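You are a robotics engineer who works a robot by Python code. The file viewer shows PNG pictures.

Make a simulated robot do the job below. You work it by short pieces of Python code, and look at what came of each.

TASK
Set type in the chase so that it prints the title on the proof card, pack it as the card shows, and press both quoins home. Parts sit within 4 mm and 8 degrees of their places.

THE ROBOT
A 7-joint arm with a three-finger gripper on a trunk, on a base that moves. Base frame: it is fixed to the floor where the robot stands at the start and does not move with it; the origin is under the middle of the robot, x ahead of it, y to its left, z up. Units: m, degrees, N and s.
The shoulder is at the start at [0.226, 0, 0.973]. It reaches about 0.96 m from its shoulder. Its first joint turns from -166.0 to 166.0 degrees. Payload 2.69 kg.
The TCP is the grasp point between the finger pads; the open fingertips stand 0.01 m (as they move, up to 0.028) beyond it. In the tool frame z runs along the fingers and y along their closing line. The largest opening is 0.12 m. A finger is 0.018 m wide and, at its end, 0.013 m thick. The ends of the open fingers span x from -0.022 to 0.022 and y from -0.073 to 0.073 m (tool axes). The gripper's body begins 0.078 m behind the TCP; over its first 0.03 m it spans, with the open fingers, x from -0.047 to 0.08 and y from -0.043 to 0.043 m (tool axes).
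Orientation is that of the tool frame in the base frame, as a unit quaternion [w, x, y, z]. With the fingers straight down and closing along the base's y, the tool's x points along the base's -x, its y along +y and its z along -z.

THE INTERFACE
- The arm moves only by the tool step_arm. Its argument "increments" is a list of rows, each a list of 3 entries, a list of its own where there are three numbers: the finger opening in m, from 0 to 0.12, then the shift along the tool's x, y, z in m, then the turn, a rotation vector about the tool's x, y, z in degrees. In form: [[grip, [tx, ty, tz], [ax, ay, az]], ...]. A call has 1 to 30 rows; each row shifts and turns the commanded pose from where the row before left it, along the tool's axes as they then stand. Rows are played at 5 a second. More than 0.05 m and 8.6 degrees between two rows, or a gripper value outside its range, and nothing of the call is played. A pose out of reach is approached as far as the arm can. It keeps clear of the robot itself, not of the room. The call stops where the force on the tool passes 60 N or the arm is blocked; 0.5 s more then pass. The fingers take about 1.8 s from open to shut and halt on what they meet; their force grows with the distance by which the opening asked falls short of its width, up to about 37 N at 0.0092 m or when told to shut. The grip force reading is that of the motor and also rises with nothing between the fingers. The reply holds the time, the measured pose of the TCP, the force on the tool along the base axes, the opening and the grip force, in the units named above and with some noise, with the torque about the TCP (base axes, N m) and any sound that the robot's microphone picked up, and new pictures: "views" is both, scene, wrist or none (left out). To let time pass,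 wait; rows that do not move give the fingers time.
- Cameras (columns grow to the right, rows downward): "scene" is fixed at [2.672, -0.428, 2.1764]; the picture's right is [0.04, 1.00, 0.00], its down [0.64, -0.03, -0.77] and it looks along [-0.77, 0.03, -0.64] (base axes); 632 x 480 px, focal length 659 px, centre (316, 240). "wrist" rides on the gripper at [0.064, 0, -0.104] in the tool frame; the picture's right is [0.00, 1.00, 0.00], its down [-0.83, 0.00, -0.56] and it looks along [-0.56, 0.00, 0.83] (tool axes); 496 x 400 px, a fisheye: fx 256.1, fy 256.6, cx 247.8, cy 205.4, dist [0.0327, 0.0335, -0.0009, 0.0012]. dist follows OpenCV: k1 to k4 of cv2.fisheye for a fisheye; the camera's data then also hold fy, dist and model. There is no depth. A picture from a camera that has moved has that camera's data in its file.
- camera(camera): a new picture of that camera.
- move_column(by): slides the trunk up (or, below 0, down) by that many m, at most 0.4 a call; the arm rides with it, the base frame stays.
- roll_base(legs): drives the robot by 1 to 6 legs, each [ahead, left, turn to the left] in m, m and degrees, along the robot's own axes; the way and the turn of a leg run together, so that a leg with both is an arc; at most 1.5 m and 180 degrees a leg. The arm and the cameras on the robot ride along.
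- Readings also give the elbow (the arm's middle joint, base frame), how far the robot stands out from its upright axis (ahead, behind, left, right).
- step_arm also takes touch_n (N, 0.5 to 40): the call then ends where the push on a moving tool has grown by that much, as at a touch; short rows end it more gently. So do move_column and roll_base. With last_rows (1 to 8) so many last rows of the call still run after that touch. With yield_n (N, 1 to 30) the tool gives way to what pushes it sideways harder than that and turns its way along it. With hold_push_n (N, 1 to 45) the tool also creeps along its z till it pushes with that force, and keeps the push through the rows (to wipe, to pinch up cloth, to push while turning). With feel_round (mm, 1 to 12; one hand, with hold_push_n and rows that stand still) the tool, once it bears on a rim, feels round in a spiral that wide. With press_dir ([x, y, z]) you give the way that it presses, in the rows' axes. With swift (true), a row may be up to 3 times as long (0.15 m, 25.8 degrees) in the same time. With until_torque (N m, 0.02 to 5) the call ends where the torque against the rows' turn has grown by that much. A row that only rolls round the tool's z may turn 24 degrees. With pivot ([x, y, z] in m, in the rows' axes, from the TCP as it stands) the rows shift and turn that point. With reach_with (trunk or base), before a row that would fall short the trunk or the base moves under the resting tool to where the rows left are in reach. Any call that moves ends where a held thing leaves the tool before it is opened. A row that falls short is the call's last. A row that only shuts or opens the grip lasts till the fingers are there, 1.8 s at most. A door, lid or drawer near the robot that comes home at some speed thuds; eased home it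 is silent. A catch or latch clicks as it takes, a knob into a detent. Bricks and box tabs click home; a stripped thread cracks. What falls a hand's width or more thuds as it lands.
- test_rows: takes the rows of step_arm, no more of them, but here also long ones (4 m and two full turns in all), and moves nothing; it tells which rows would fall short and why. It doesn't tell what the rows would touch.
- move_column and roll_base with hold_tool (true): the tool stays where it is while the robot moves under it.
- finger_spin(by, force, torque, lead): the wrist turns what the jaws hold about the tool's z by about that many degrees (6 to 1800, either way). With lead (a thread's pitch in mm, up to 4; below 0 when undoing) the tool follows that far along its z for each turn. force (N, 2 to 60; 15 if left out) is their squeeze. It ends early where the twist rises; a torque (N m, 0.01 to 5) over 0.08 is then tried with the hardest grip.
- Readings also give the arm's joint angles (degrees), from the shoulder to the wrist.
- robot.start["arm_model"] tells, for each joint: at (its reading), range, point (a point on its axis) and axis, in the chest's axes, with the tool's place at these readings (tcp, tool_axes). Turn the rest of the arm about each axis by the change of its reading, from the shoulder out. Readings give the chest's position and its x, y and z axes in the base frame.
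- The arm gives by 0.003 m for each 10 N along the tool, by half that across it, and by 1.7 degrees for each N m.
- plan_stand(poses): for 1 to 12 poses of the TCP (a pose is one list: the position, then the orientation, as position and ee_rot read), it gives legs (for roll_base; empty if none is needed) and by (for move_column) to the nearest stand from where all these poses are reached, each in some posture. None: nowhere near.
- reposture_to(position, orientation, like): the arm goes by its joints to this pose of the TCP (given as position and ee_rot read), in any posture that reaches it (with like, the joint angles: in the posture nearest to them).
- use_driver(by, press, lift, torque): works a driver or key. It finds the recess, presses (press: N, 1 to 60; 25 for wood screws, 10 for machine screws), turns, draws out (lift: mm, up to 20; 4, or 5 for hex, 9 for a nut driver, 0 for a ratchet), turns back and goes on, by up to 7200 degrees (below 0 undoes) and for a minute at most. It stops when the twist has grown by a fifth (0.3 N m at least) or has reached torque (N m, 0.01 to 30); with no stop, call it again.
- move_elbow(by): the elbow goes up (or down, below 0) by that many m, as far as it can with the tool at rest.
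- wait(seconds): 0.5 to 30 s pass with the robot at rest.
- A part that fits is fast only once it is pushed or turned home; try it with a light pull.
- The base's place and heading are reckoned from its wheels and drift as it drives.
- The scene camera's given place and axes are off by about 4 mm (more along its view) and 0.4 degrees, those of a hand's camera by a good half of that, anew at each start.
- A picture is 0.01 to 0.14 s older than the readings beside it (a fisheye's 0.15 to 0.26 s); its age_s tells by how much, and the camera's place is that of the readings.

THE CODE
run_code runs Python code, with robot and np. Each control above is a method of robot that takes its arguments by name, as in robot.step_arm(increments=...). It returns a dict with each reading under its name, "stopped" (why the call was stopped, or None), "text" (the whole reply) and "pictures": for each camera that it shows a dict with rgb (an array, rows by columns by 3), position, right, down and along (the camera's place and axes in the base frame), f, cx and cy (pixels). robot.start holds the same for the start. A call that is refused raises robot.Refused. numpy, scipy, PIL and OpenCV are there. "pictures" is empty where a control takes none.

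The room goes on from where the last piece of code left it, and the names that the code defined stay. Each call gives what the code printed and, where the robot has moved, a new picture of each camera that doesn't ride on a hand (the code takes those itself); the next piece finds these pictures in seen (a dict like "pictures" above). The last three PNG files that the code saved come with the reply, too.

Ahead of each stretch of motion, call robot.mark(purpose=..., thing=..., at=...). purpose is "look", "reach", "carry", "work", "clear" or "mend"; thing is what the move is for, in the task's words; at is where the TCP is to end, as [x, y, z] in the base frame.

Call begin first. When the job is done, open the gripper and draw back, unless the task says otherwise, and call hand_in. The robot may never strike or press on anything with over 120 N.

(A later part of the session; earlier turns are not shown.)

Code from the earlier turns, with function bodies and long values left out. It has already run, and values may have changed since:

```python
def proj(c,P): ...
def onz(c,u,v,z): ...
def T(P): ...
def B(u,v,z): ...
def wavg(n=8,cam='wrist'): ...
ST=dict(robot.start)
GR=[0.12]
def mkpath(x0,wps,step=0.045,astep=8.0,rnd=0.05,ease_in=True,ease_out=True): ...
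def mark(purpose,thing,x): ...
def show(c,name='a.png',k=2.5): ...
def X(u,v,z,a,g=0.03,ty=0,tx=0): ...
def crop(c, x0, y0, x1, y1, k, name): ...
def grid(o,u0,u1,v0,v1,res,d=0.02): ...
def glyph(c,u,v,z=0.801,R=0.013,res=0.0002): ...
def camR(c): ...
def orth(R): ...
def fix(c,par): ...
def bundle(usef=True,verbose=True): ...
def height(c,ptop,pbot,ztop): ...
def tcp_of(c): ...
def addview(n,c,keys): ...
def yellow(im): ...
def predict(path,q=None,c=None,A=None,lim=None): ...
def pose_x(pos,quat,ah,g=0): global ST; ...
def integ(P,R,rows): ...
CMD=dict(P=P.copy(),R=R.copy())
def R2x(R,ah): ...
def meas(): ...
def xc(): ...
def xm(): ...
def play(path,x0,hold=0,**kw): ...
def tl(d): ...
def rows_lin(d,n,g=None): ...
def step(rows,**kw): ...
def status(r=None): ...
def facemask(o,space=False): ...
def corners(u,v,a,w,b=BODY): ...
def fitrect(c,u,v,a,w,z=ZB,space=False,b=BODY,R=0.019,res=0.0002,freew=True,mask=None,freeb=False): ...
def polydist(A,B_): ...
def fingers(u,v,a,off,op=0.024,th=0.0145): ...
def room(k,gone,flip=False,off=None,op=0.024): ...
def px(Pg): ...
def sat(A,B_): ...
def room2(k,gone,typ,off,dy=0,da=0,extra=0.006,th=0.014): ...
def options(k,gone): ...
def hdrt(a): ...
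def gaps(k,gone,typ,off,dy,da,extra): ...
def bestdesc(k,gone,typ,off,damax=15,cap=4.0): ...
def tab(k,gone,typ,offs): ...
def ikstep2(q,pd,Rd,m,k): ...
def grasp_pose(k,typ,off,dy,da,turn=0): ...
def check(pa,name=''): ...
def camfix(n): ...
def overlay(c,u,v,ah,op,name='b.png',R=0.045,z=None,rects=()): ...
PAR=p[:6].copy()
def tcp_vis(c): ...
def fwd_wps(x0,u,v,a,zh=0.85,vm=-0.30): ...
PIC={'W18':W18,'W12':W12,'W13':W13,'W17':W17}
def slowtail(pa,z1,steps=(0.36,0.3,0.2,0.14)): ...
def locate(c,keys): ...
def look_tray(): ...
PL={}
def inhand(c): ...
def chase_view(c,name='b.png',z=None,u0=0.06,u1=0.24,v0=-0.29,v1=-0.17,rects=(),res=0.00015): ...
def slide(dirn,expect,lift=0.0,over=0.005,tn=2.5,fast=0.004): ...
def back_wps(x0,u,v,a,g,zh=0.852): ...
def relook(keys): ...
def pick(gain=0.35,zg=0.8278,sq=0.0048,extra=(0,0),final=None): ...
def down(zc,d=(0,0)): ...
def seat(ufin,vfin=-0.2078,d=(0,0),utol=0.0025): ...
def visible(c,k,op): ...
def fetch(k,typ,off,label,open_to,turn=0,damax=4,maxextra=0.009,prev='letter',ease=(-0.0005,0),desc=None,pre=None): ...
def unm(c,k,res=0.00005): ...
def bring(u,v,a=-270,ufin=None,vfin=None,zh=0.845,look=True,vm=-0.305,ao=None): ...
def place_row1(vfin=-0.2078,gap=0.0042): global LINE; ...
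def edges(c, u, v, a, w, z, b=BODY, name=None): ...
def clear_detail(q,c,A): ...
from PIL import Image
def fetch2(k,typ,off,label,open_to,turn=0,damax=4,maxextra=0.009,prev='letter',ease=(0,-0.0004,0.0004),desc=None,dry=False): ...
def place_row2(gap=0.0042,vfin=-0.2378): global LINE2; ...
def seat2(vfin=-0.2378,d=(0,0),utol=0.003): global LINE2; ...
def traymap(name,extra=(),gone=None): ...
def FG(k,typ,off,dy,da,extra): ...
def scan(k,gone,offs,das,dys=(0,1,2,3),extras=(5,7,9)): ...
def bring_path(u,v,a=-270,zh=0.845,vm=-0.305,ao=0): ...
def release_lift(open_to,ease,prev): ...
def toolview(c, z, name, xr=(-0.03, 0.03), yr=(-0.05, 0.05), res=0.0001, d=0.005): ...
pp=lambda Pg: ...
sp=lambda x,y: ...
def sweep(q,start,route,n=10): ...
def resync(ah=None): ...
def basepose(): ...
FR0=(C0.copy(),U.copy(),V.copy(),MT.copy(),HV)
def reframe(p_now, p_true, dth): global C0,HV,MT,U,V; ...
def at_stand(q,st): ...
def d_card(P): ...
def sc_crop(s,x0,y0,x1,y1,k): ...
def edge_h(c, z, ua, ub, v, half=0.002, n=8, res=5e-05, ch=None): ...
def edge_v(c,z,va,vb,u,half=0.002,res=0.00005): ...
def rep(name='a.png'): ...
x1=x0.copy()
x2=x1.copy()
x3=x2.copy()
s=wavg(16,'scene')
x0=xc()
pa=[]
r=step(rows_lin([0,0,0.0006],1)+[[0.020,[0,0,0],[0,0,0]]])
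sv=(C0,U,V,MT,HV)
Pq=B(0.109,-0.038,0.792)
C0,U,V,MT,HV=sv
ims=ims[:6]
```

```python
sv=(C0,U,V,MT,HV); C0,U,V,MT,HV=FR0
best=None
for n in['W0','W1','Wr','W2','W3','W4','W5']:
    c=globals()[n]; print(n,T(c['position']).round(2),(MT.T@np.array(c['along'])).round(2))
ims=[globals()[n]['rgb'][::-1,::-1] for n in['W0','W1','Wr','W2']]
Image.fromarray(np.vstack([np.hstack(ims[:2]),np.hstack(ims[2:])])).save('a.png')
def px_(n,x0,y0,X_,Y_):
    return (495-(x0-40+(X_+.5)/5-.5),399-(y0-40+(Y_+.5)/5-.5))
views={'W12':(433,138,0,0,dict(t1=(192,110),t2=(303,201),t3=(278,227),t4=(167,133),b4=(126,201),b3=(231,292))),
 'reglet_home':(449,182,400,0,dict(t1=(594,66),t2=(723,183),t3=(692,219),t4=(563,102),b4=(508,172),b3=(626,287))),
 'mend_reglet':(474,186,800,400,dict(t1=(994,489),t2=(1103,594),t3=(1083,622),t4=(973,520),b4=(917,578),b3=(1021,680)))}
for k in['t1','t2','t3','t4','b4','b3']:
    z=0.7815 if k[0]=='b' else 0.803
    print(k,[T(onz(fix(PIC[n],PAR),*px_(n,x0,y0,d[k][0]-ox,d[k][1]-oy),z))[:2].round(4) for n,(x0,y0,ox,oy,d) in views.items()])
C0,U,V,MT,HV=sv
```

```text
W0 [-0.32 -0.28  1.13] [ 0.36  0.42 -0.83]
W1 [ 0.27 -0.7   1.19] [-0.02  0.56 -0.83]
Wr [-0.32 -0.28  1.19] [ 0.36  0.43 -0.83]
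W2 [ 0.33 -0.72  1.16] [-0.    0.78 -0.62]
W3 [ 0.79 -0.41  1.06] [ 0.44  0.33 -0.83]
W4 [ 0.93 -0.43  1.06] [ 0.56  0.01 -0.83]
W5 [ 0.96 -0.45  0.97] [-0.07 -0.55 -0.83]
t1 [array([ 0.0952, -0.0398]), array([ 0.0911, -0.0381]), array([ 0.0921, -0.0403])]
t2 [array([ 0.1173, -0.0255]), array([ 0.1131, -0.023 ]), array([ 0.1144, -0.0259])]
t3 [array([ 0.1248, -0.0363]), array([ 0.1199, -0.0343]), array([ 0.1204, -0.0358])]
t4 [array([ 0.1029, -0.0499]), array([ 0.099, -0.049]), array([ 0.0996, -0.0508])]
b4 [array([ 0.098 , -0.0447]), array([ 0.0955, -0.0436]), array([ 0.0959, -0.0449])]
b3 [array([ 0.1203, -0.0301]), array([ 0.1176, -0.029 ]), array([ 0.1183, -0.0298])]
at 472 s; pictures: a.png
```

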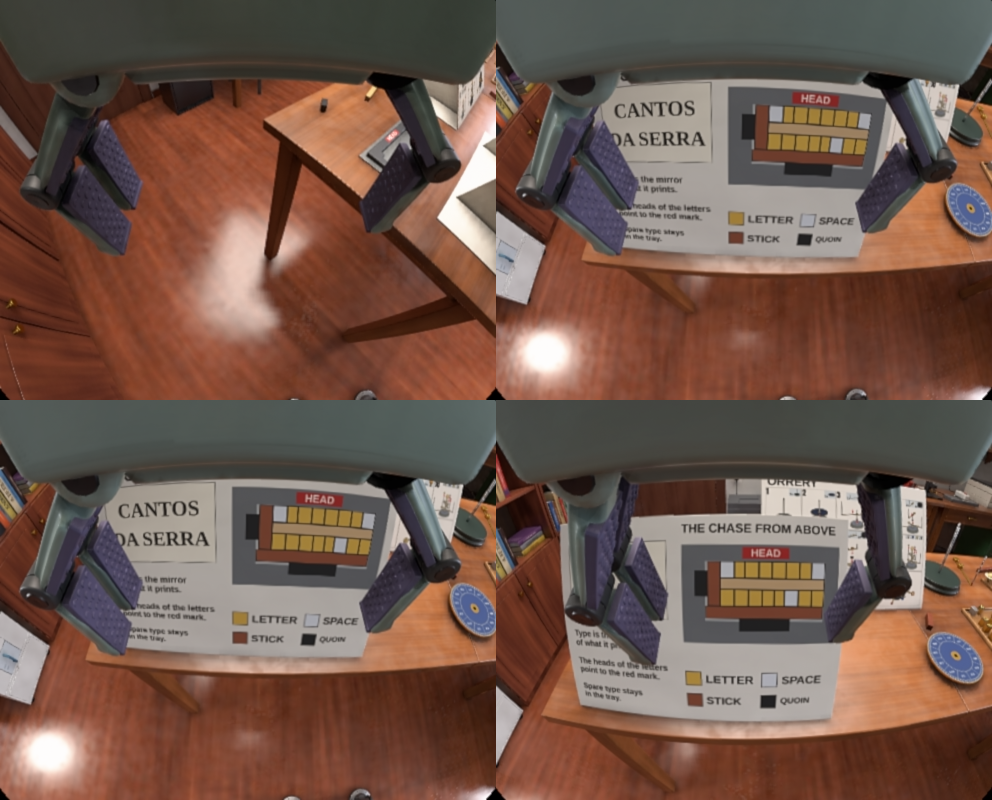

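```python
x0=xc(); pg=np.array([0.104,-0.043]); a=-236.5
lift=[x0+np.r_[0,0,dz,0,0,0,0] for dz in(0.003,0.009)]
pa=np.vstack([lift,slowtail(mkpath(lift[-1],[X(x0[0],x0[1],0.872,x0[3],0.02),X(pg[0]-0.003,pg[1]-0.03,0.882,a-4,0.03),X(pg[0],pg[1],0.862,a,0.03)],rnd=[0.025,0.03],step=0.04),0.848,(0.42,0.34,0.24))])
if check(np.vstack([pa,X(pg[0],pg[1],0.82,a)])):
    mark('reach','short quoin',X(pg[0],pg[1],0.823,0)); r=play(pa,x0,hold=2); status(r)
    c=fix(wavg(24),PAR); PIC['over_q1']=c; show(c,'a.png',2); toolview(c,0.80,'c.png',xr=(-0.04,0.04),yr=(-0.03,0.03))
    im=c['rgb'][::-1,::-1][200:290,200:300].astype(float)/255; Image.fromarray((im**0.55*255).astype(np.uint8)).resize((1000,900),Image.BICUBIC).save('b.png')
```

```text
rows 14 end q [ 80.  90. -87. 118. -88.  93. -89.] arm 0.109 hand 0.083 leg 0.015 err 0.0000 j7 -89.0 -74.0
t 474.9 stop: - | TCP [ 0.1036 -0.0407  0.8488] a,ty,tx [-236.5    0.1   -0.3] m-cmd [-0.4  2.3  0.8] open 0.0293 gf 0.0 F [-0.3  0.1 -0.4] meanF [ 0.3 -0.   0.1] q [80.5, 91.4, -83.6, 118.8, -85.8, 94.7, -88.6]
at 475 s; pictures: scene, a.png, c.png, b.png
```

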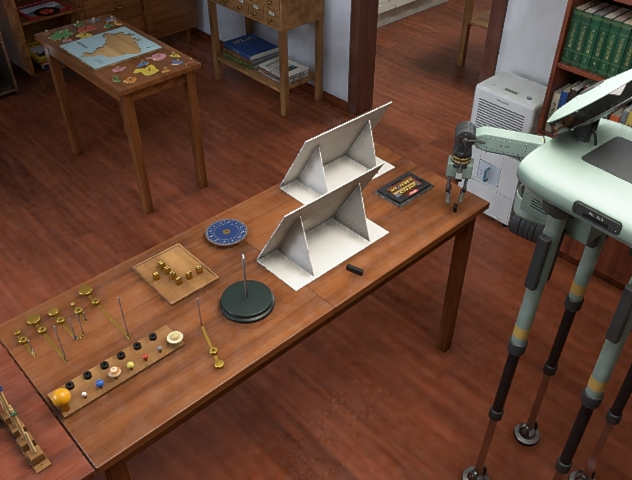

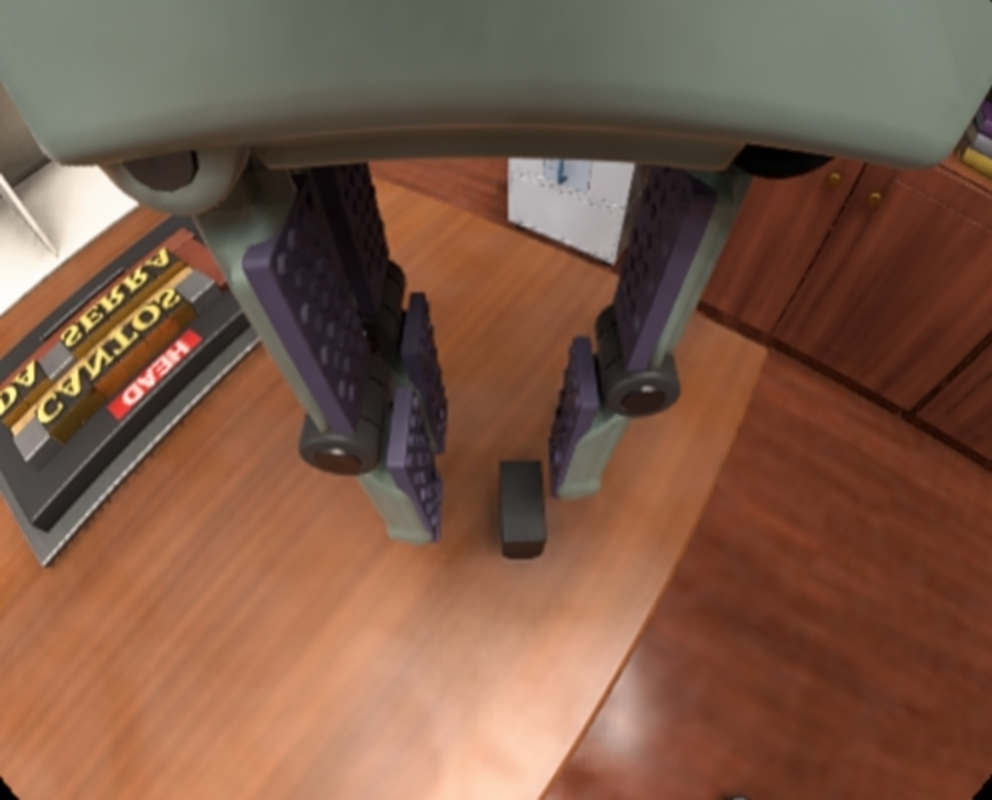

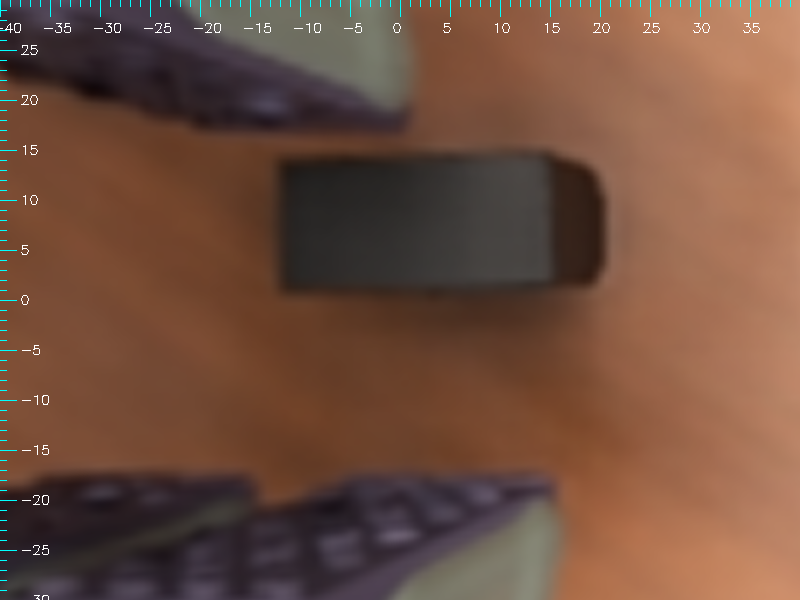

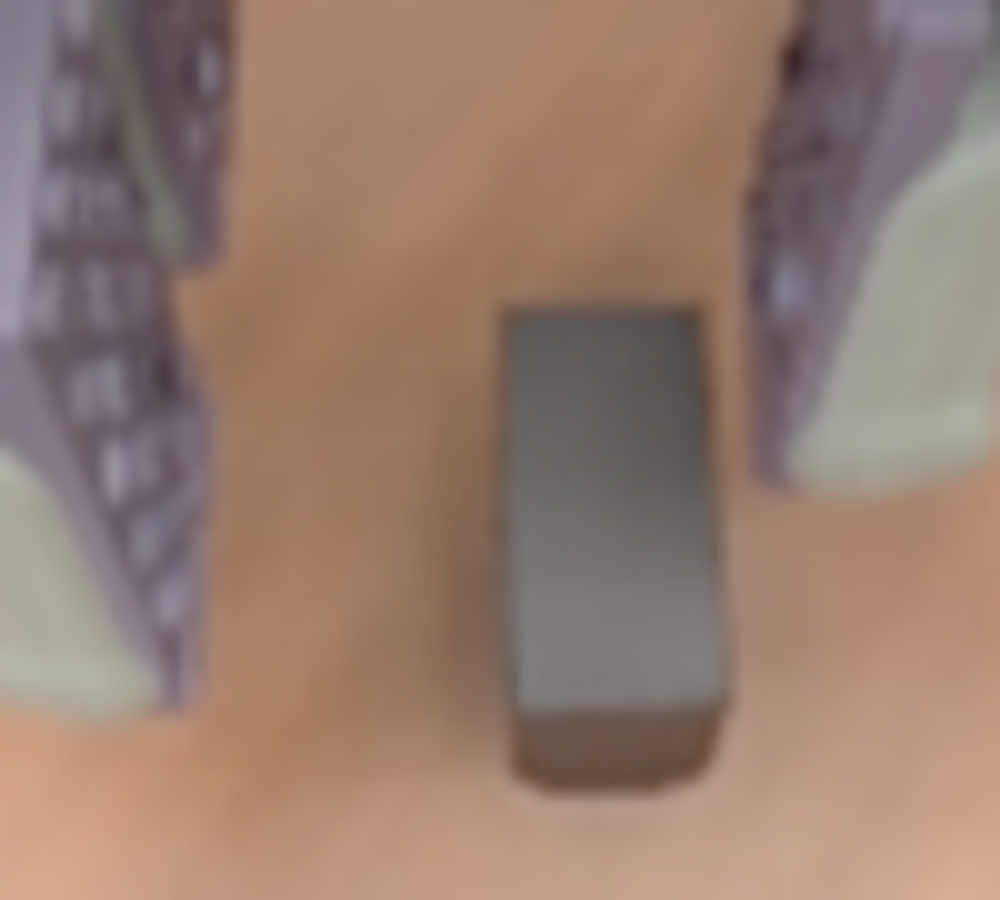

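```python
p0,hd,rt=toolview(c,0.80,'c.png',xr=(-0.04,0.04),yr=(-0.03,0.03))
x0=xc(); x1=x0.copy(); x1[:2]+=0.0016*rt+0.0078*hd; x1[3]+=1.3; x1[6]=0.026
zt=0.8232-0.0005
pa=np.array([np.r_[x0[:2]+(x1[:2]-x0[:2])*s_,x0[2]+(zt-x0[2])*t_,x1[3:]] for s_,t_ in[(0.5,0.1),(0.9,0.28),(1,0.5),(1,0.7),(1,0.85),(1,0.95),(1,1)]])
r=play(pa,x0,touch_n=2.5); status(r)
if r['stopped'] is None:
    r=step([[0.0045,[0,0,0],[0,0,0]]]*2); status(r); PL.update(k='q1',zg=meas()[0][2],label='short quoin')
c=fix(wavg(24),PAR); PIC['held_q1']=c; toolview(c,0.80,'c.png',xr=(-0.03,0.03),yr=(-0.02,0.02),res=0.00005); show(c,'a.png',2); print(tcp_vis(c)[0])
```

```text
t 476.7 stop: - | TCP [ 0.1004 -0.036   0.8231] a,ty,tx [-235.1    0.2   -0.1] m-cmd [-0.6 -0.3  0.4] open 0.0258 gf 0.0 F [-0.1 -0.  -1. ] meanF None q [81.7, 89.6, -86.7, 119.9, -88.9, 92.9, -90.2]
t 477.9 stop: - | TCP [ 0.1002 -0.0358  0.823 ] a,ty,tx [-235.1    0.2   -0.1] m-cmd [-0.8 -0.1  0.3] open 0.0141 gf 32.9 F [ 0.1  0.4 -0.5] meanF [-0.3 -0.  -0.1] q [81.8, 89.6, -86.7, 119.9, -88.8, 92.9, -90.2]
[ 0.0998 -0.036   0.822 ]
at 478 s; pictures: scene, c.png, a.png
```

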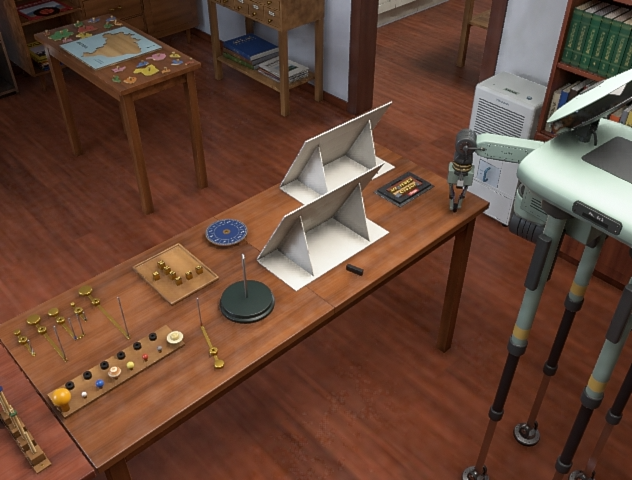

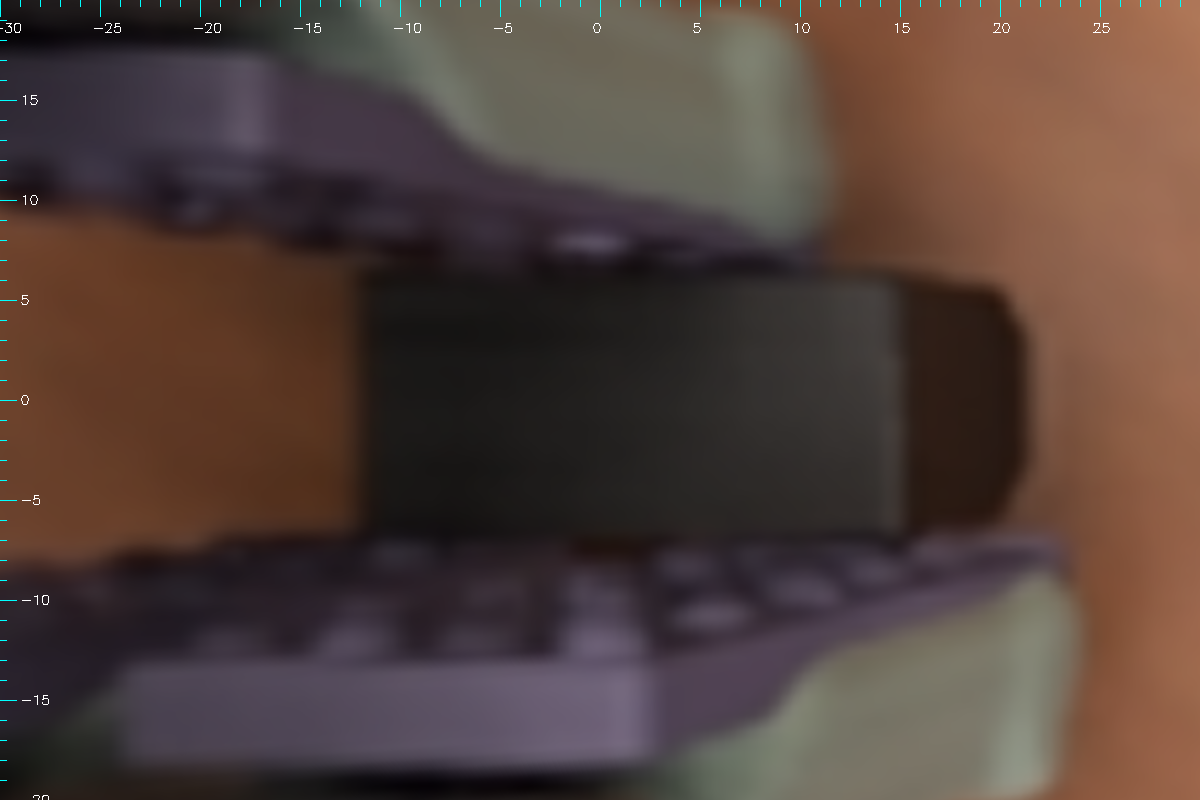

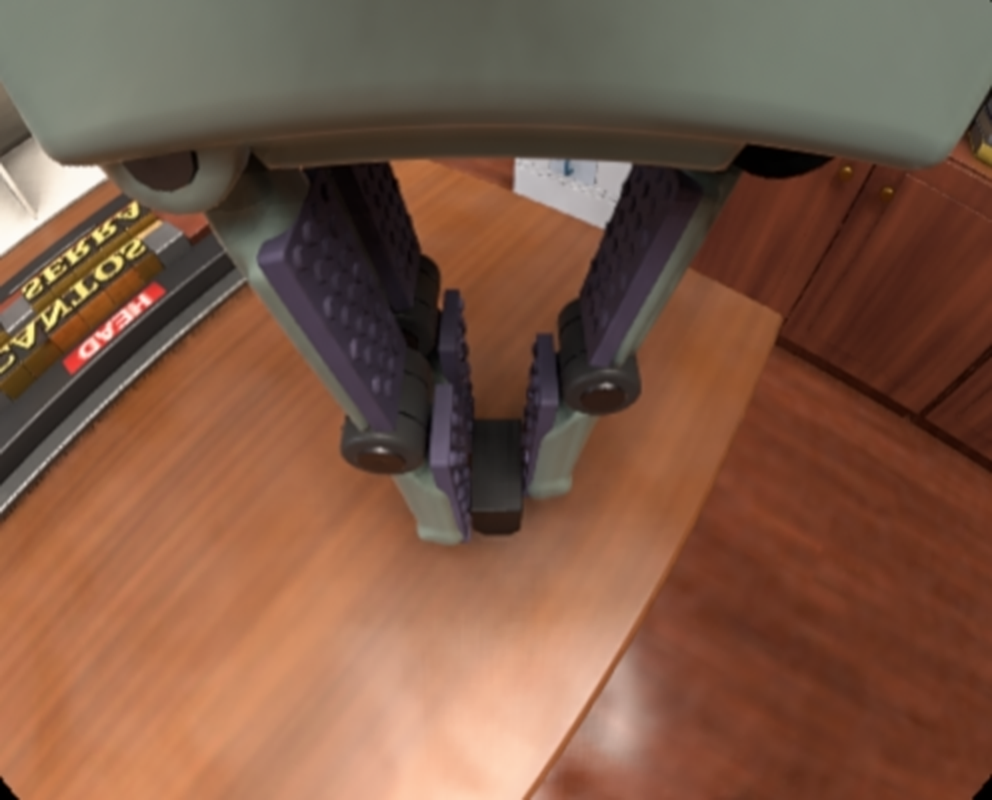

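```python
x0=xc(); g=GR[0]; pq=np.array([0.0718,-0.2286]); a=-180
pa=slowtail(mkpath(x0,[X(x0[0],x0[1],0.86,x0[3],g),X(pq[0],pq[1]+0.03,0.878,a-3,g),X(pq[0],pq[1],0.858,a,g)],rnd=[0.025,0.03],step=0.035),0.8465,(0.42,0.34,0.24))
if check(np.vstack([pa,X(pq[0],pq[1],0.828,a)])):
    mark('carry','short quoin',X(pq[0],pq[1],0.829,0)); r=play(pa,x0,hold=2); status(r)
    c=fix(wavg(24),PAR); PIC['over_n1']=c; show(c,'a.png',2); print(tcp_vis(c)[0]); print(toolview(c,0.797,'c.png',xr=(-0.035,0.045),yr=(-0.035,0.025),res=0.00006))
```

```text
rows 14 end q [  54.   90.  -87.   76.  -91.   93. -162.] arm 0.138 hand 0.111 leg 0.012 err 0.0000 j7 -162.0 -90.0
t 481.0 stop: - | TCP [ 0.0702 -0.2266  0.8461] a,ty,tx [-180.2    0.2   -0.1] m-cmd [-1.6  2.  -0.4] open 0.0141 gf 32.2 F [0.4 0.3 0.1] meanF [ 0.2 -0.2 -0.6] q [54.6, 91.9, -85.9, 76.0, -89.1, 94.2, -161.9]
[ 0.07   -0.2269  0.8465]
(array([ 0.0701, -0.227 ]), array([-1.    ,  0.0009]), array([0.0009, 1.    ]))
at 481 s; pictures: scene, a.png, c.png
```

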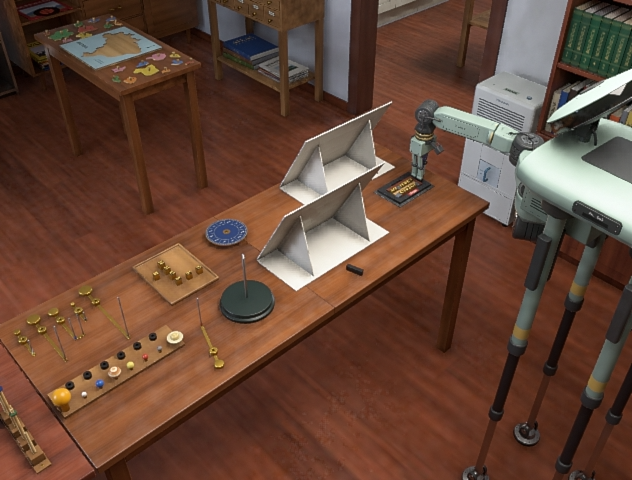

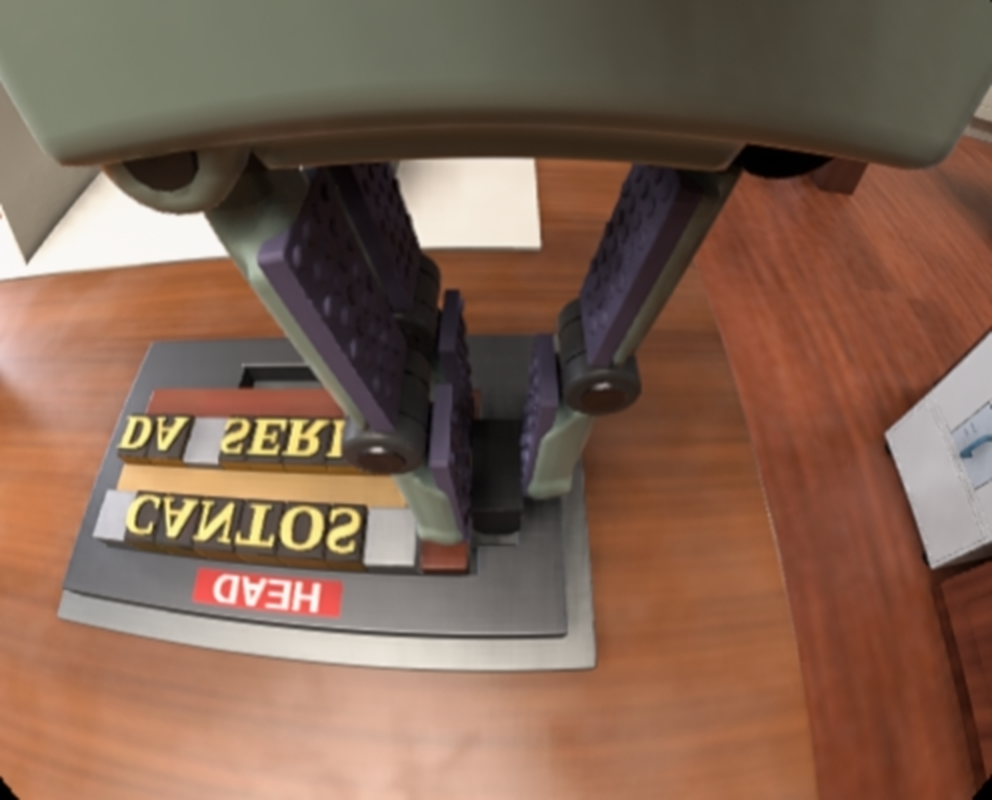

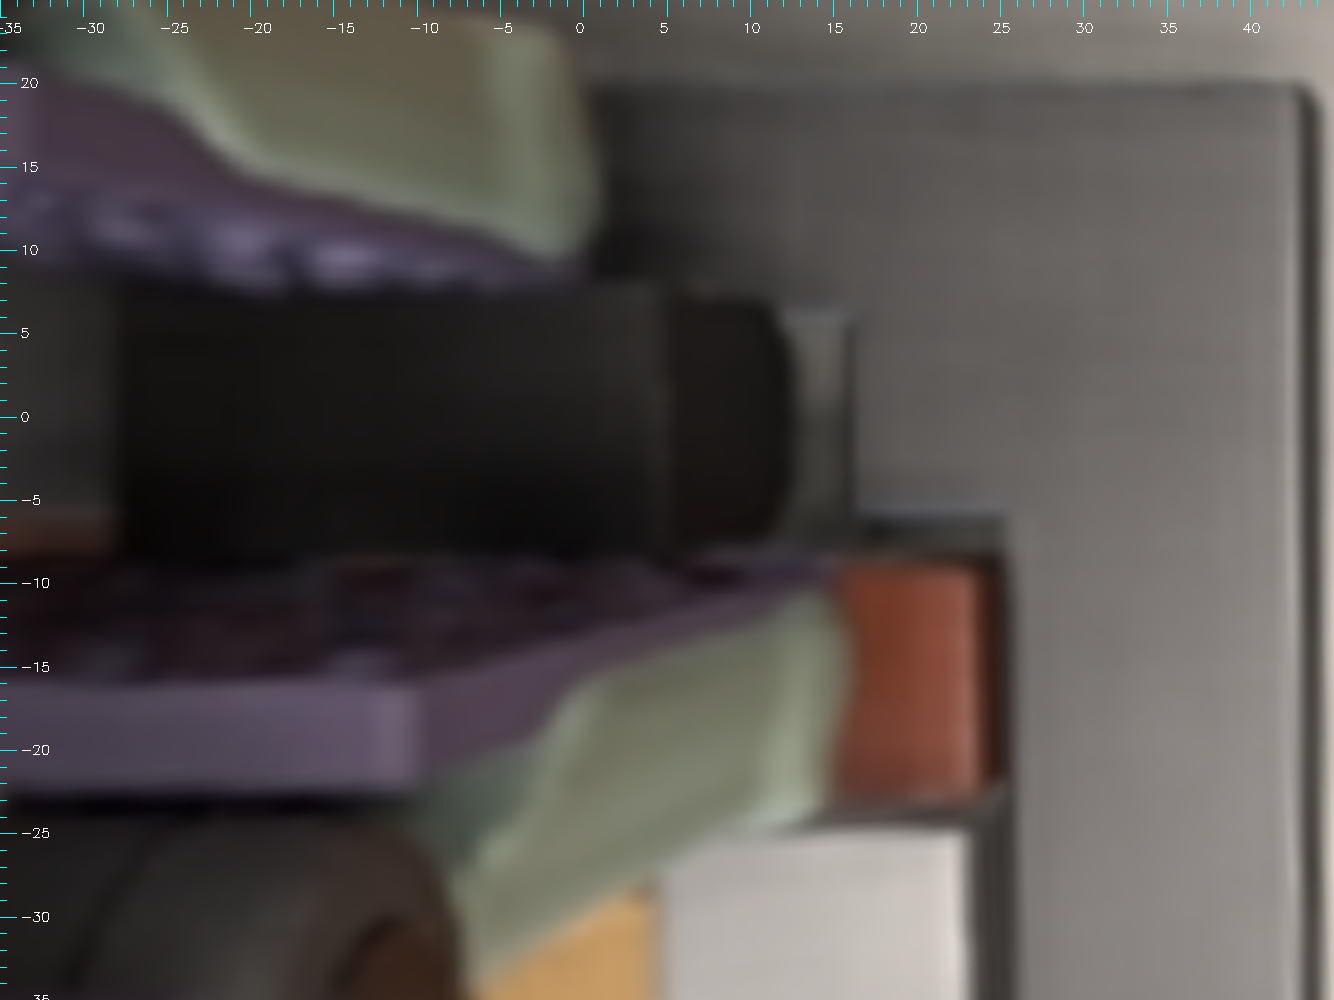

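```python
x0=xc(); d=np.r_[0.001,0.0002]
r=step(rows_lin([d[0],d[1],-0.002],1)+rows_lin([0,0,-0.004],2)+rows_lin([0,0,-0.015],10),touch_n=4); status(r)
c=fix(wavg(16),PAR); PIC['in_n1']=c; print(tcp_vis(c)[0]); toolview(c,0.797,'c.png',xr=(-0.035,0.045),yr=(-0.035,0.025),res=0.00006)
```

```text
t 484.2 stop: stopped in row 13: the force on the tool changed by as much  | TCP [ 0.0722 -0.2277  0.8292] a,ty,tx [-180.2    0.2   -0.2] m-cmd [-0.6  0.7  0. ] open 0.0141 gf 32.6 F [-0.5  0.9  1.3] meanF None q [54.6, 91.7, -86.6, 76.1, -89.2, 93.5, -161.7]
[ 0.0713 -0.228   0.8285]
at 484 s; pictures: scene, c.png
```

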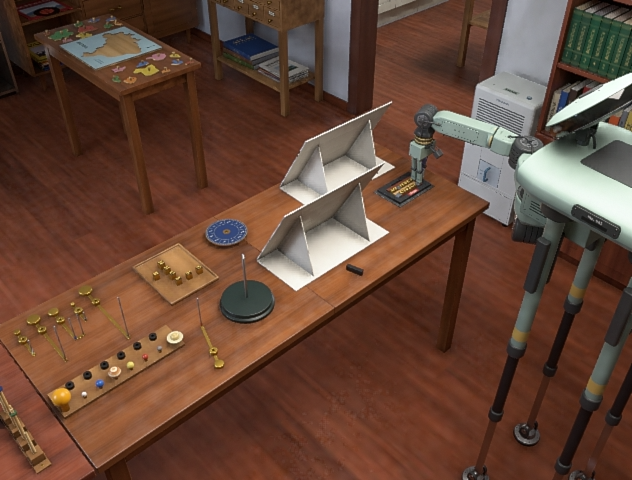

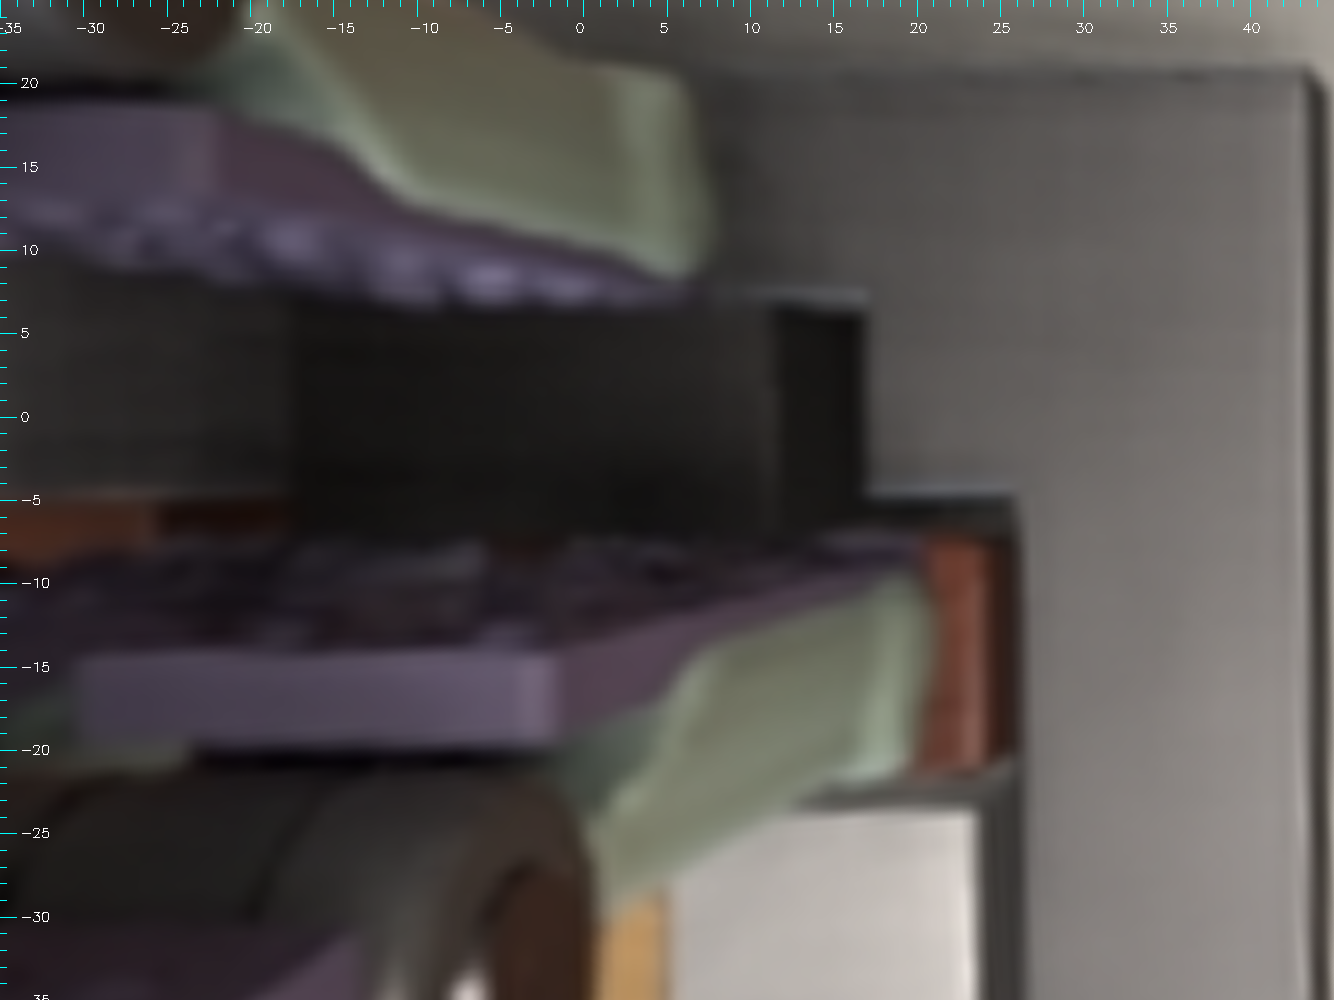

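```python
mark('work','short quoin',X(0.072,-0.227,0.833,0))
r=step([[0.0172,tl([-0.0006,0,0.0003]),[0,0,0]],[0.0172,[0,0,0],[0,0,0]]]); status(r)
r=step(rows_lin([0,0,0.004],2)+rows_lin([0,0.0012,0.007],2)); status(r)
c=fix(wavg(16),PAR); PIC['rel_n1']=c; print(tcp_vis(c)[0]); toolview(c,0.805,'c.png',xr=(-0.035,0.045),yr=(-0.035,0.025),res=0.00006)
im=c['rgb'][::-1,::-1][180:310,185:315].astype(float)/255; Image.fromarray((im**0.6*255).astype(np.uint8)).resize((1040,1040),Image.BICUBIC).save('b.png')
```

```text
t 484.8 stop: - | TCP [ 0.0721 -0.2277  0.8295] a,ty,tx [-180.2    0.2   -0.2] m-cmd [-0.1  0.7 -0. ] open 0.0172 gf 0.2 F [-0.4  0.1  0. ] meanF None q [54.5, 91.7, -86.6, 76.1, -89.2, 93.5, -161.8]
t 486.0 stop: - | TCP [ 0.0703 -0.2254  0.8396] a,ty,tx [-180.2    0.2   -0.1] m-cmd [-1.9  1.8 -0.9] open 0.0172 gf 0.0 F [ 0.4 -0.3 -0.6] meanF None q [54.7, 92.4, -86.0, 76.2, -88.6, 94.2, -161.8]
[ 0.0692 -0.2254  0.84  ]
at 486 s; pictures: scene, c.png, b.png
```

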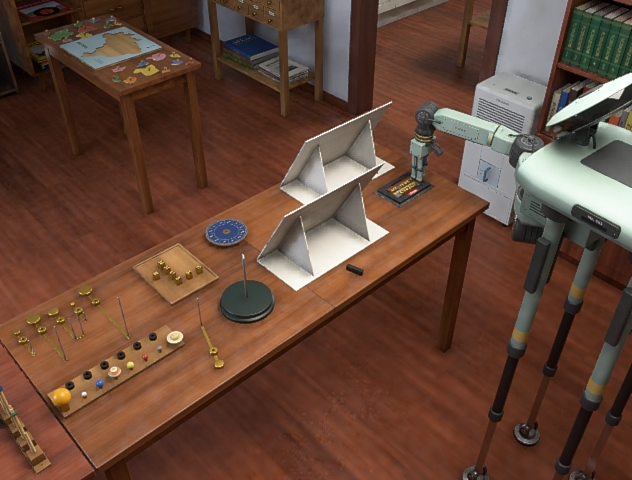

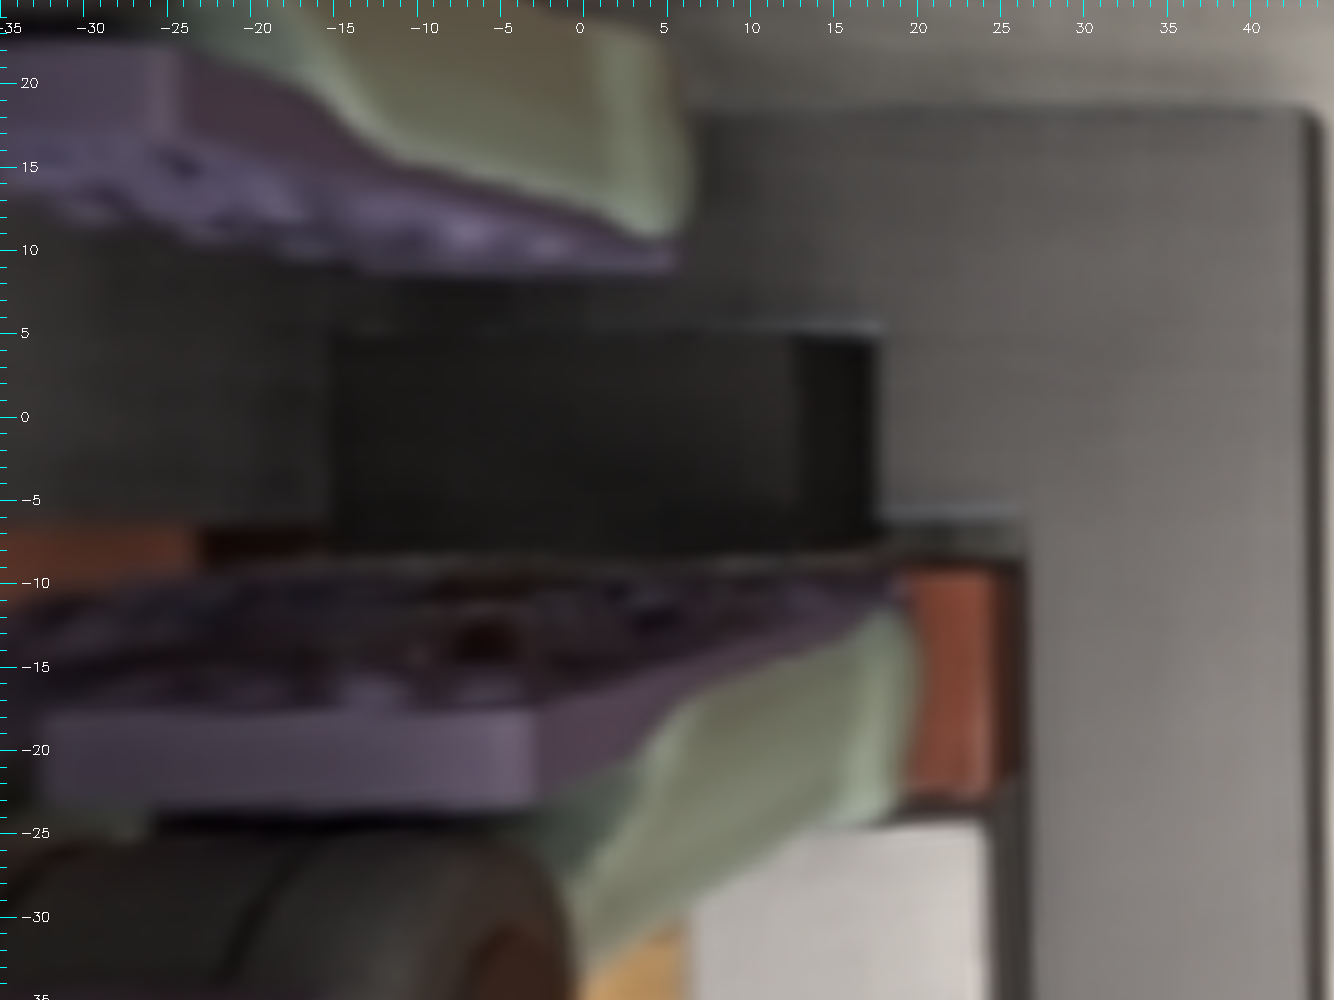

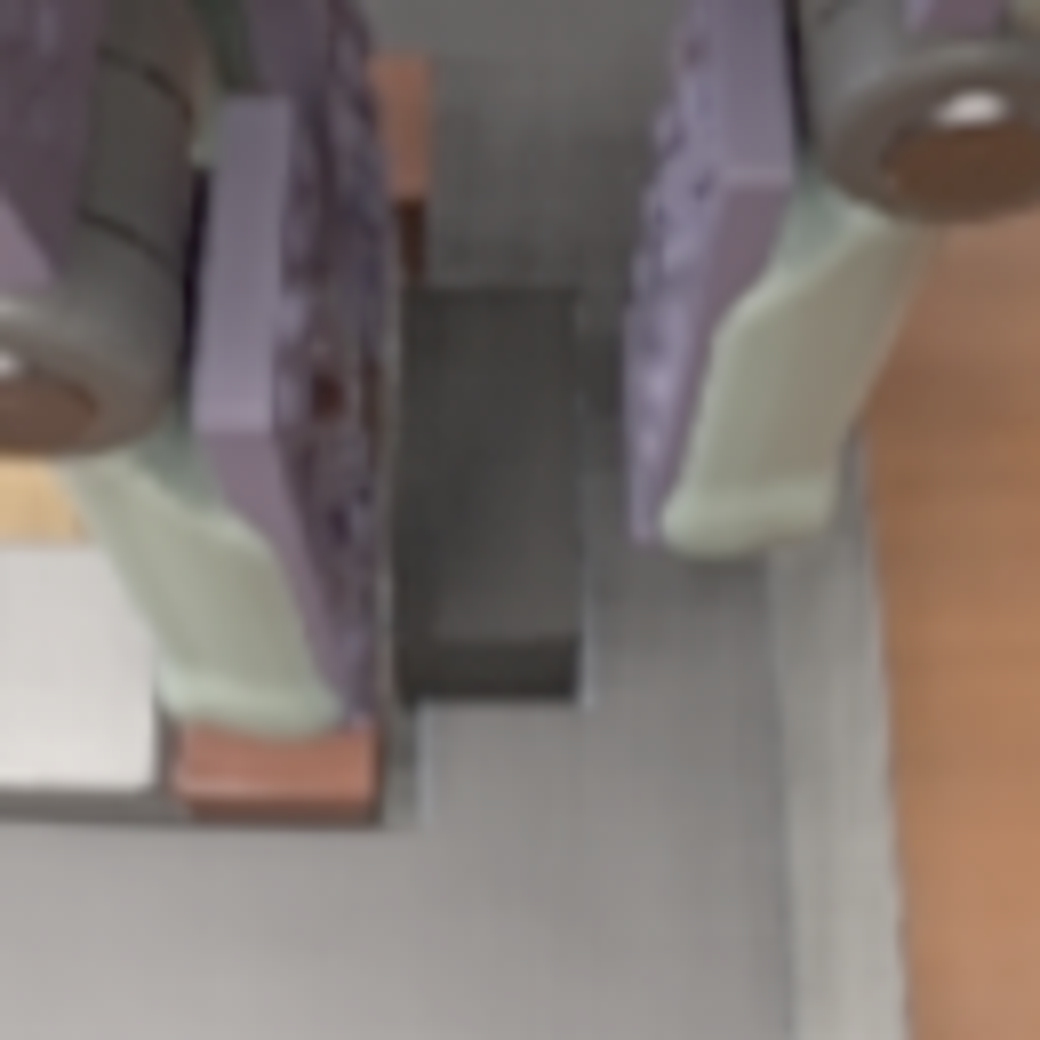

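```python
r=step([[0.001,tl([0.0018,-0.0004,0]),[0,0,0]],[0.001,[0,0,0],[0,0,0]]]+rows_lin([0,0,-0.010],8,0.001),touch_n=3); status(r); z1=meas()[0][2]
c=fix(wavg(16),PAR); PIC['touch_n1']=c; toolview(c,0.797,'b.png',xr=(-0.035,0.045),yr=(-0.035,0.025),res=0.00006)
r=step(rows_lin([0,0,-0.014],9),touch_n=25); status(r); print('sank',z1-meas()[0][2]); print(r['text'][:120])
c=fix(wavg(16),PAR); PIC['press_n1']=c; toolview(c,0.797,'c.png',xr=(-0.035,0.045),yr=(-0.035,0.025),res=0.00006)
```

```text
t 488.2 stop: - | TCP [ 0.0726 -0.225   0.8336] a,ty,tx [-180.2    0.1   -0.1] m-cmd [-1.4  2.6  3.1] open 0.0 gf 31.1 F [-0.6  1.   2.8] meanF None q [54.7, 91.9, -86.5, 76.5, -89.0, 93.6, -161.5]
  !! heard: snap
t 490.6 stop: stopped in row 9: the force on the tool changed by as much a | TCP [ 0.0723 -0.2269  0.8328] a,ty,tx [-180.2    0.4   -0. ] m-cmd [-1.7  0.7  0. ] open 0.0 gf 31.1 F [0.2 0.1 5.5] meanF None q [54.5, 92.0, -86.6, 76.2, -88.9, 93.5, -161.6]
sank 0.0007776160389202369
time_s: 490.6
position: [0.6469, 0.0602, 0.8323]
ee_rot: [0.002, 0.948, 0.317, -0.003]
wrist_force: [0.2, -0.1, 5.5]
ft_
at 491 s; pictures: scene, b.png, c.png
```

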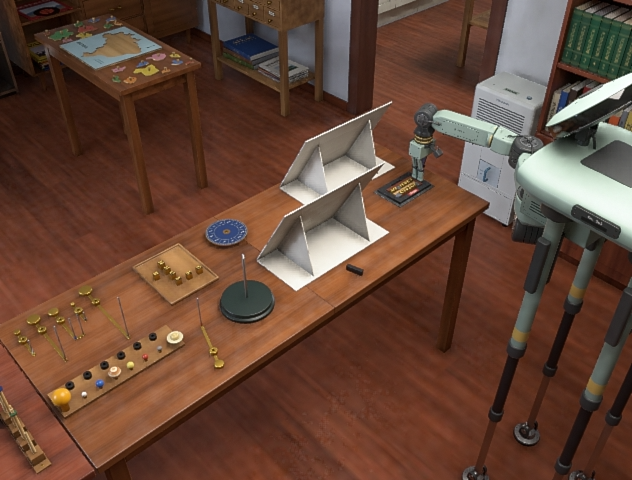

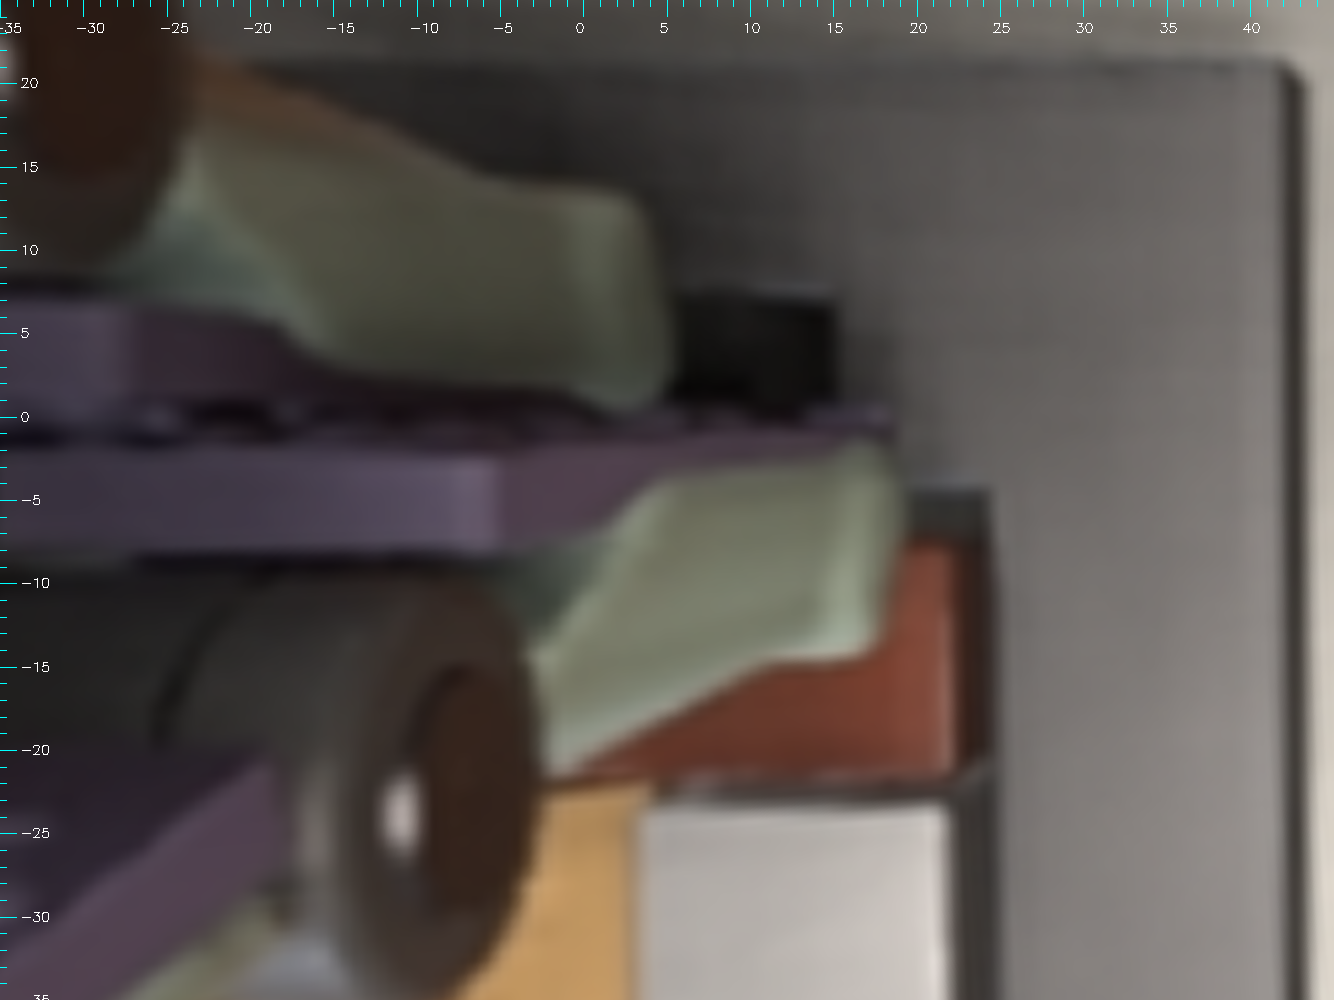

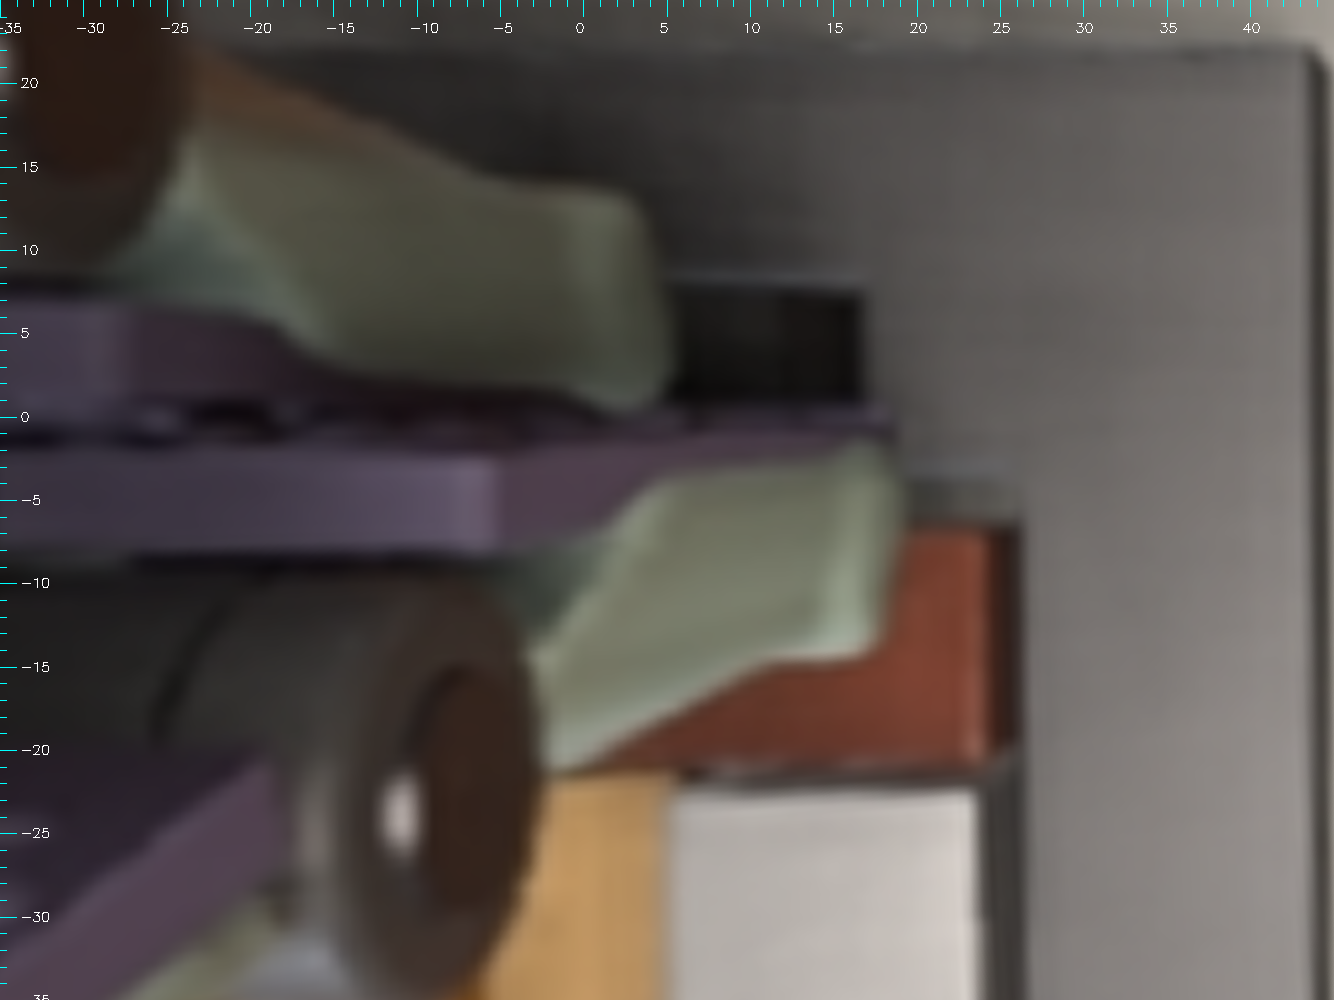

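```python
cq=fix(PIC['travel3'],PAR)
pg=np.array([0.5955,-0.0485]); a=-163.5
x0=xc(); lift=[x0+np.r_[0,0,dz,0,0,0,0] for dz in(0.006,)]
pa=np.vstack([lift,slowtail(mkpath(lift[-1],[X(x0[0],x0[1],0.875,x0[3],0.001),X(0.25,-0.035,0.905,-175,0.03),X(0.56,-0.022,0.895,a,0.03),X(pg[0],pg[1],0.865,a,0.03)],rnd=[0.02,0.08,0.04]),0.848,(0.42,0.34,0.24))])
if check(np.vstack([pa,X(pg[0],pg[1],0.82,a)])):
    mark('reach','long quoin',X(pg[0],pg[1],0.823,0)); r=play(pa,x0,hold=2); status(r)
    c=fix(wavg(24),PAR); PIC['over_q2']=c; show(c,'a.png',2); print(toolview(c,0.7995,'c.png',xr=(-0.045,0.045),yr=(-0.03,0.03),res=0.00008))
```

```text
rows 21 end q [   9.   97.  -92.  103.  -83.   86. -107.] arm 0.062 hand 0.036 leg 0.047 err 0.0001 j7 -162.0 -106.0
t 495.1 stop: - | TCP [ 0.595  -0.0492  0.846 ] a,ty,tx [-163.5    0.1    0. ] m-cmd [-0.5 -0.7 -2. ] open 0.0298 gf 0.1 F [ 0.2 -0.5 -0.6] meanF [ 0.1 -0.   0.1] q [9.3, 99.3, -89.8, 102.2, -81.0, 88.3, -107.3]
(array([ 0.595 , -0.0492]), array([-0.9583, -0.2856]), array([-0.2856,  0.9583]))
at 495 s; pictures: scene, a.png, c.png
```

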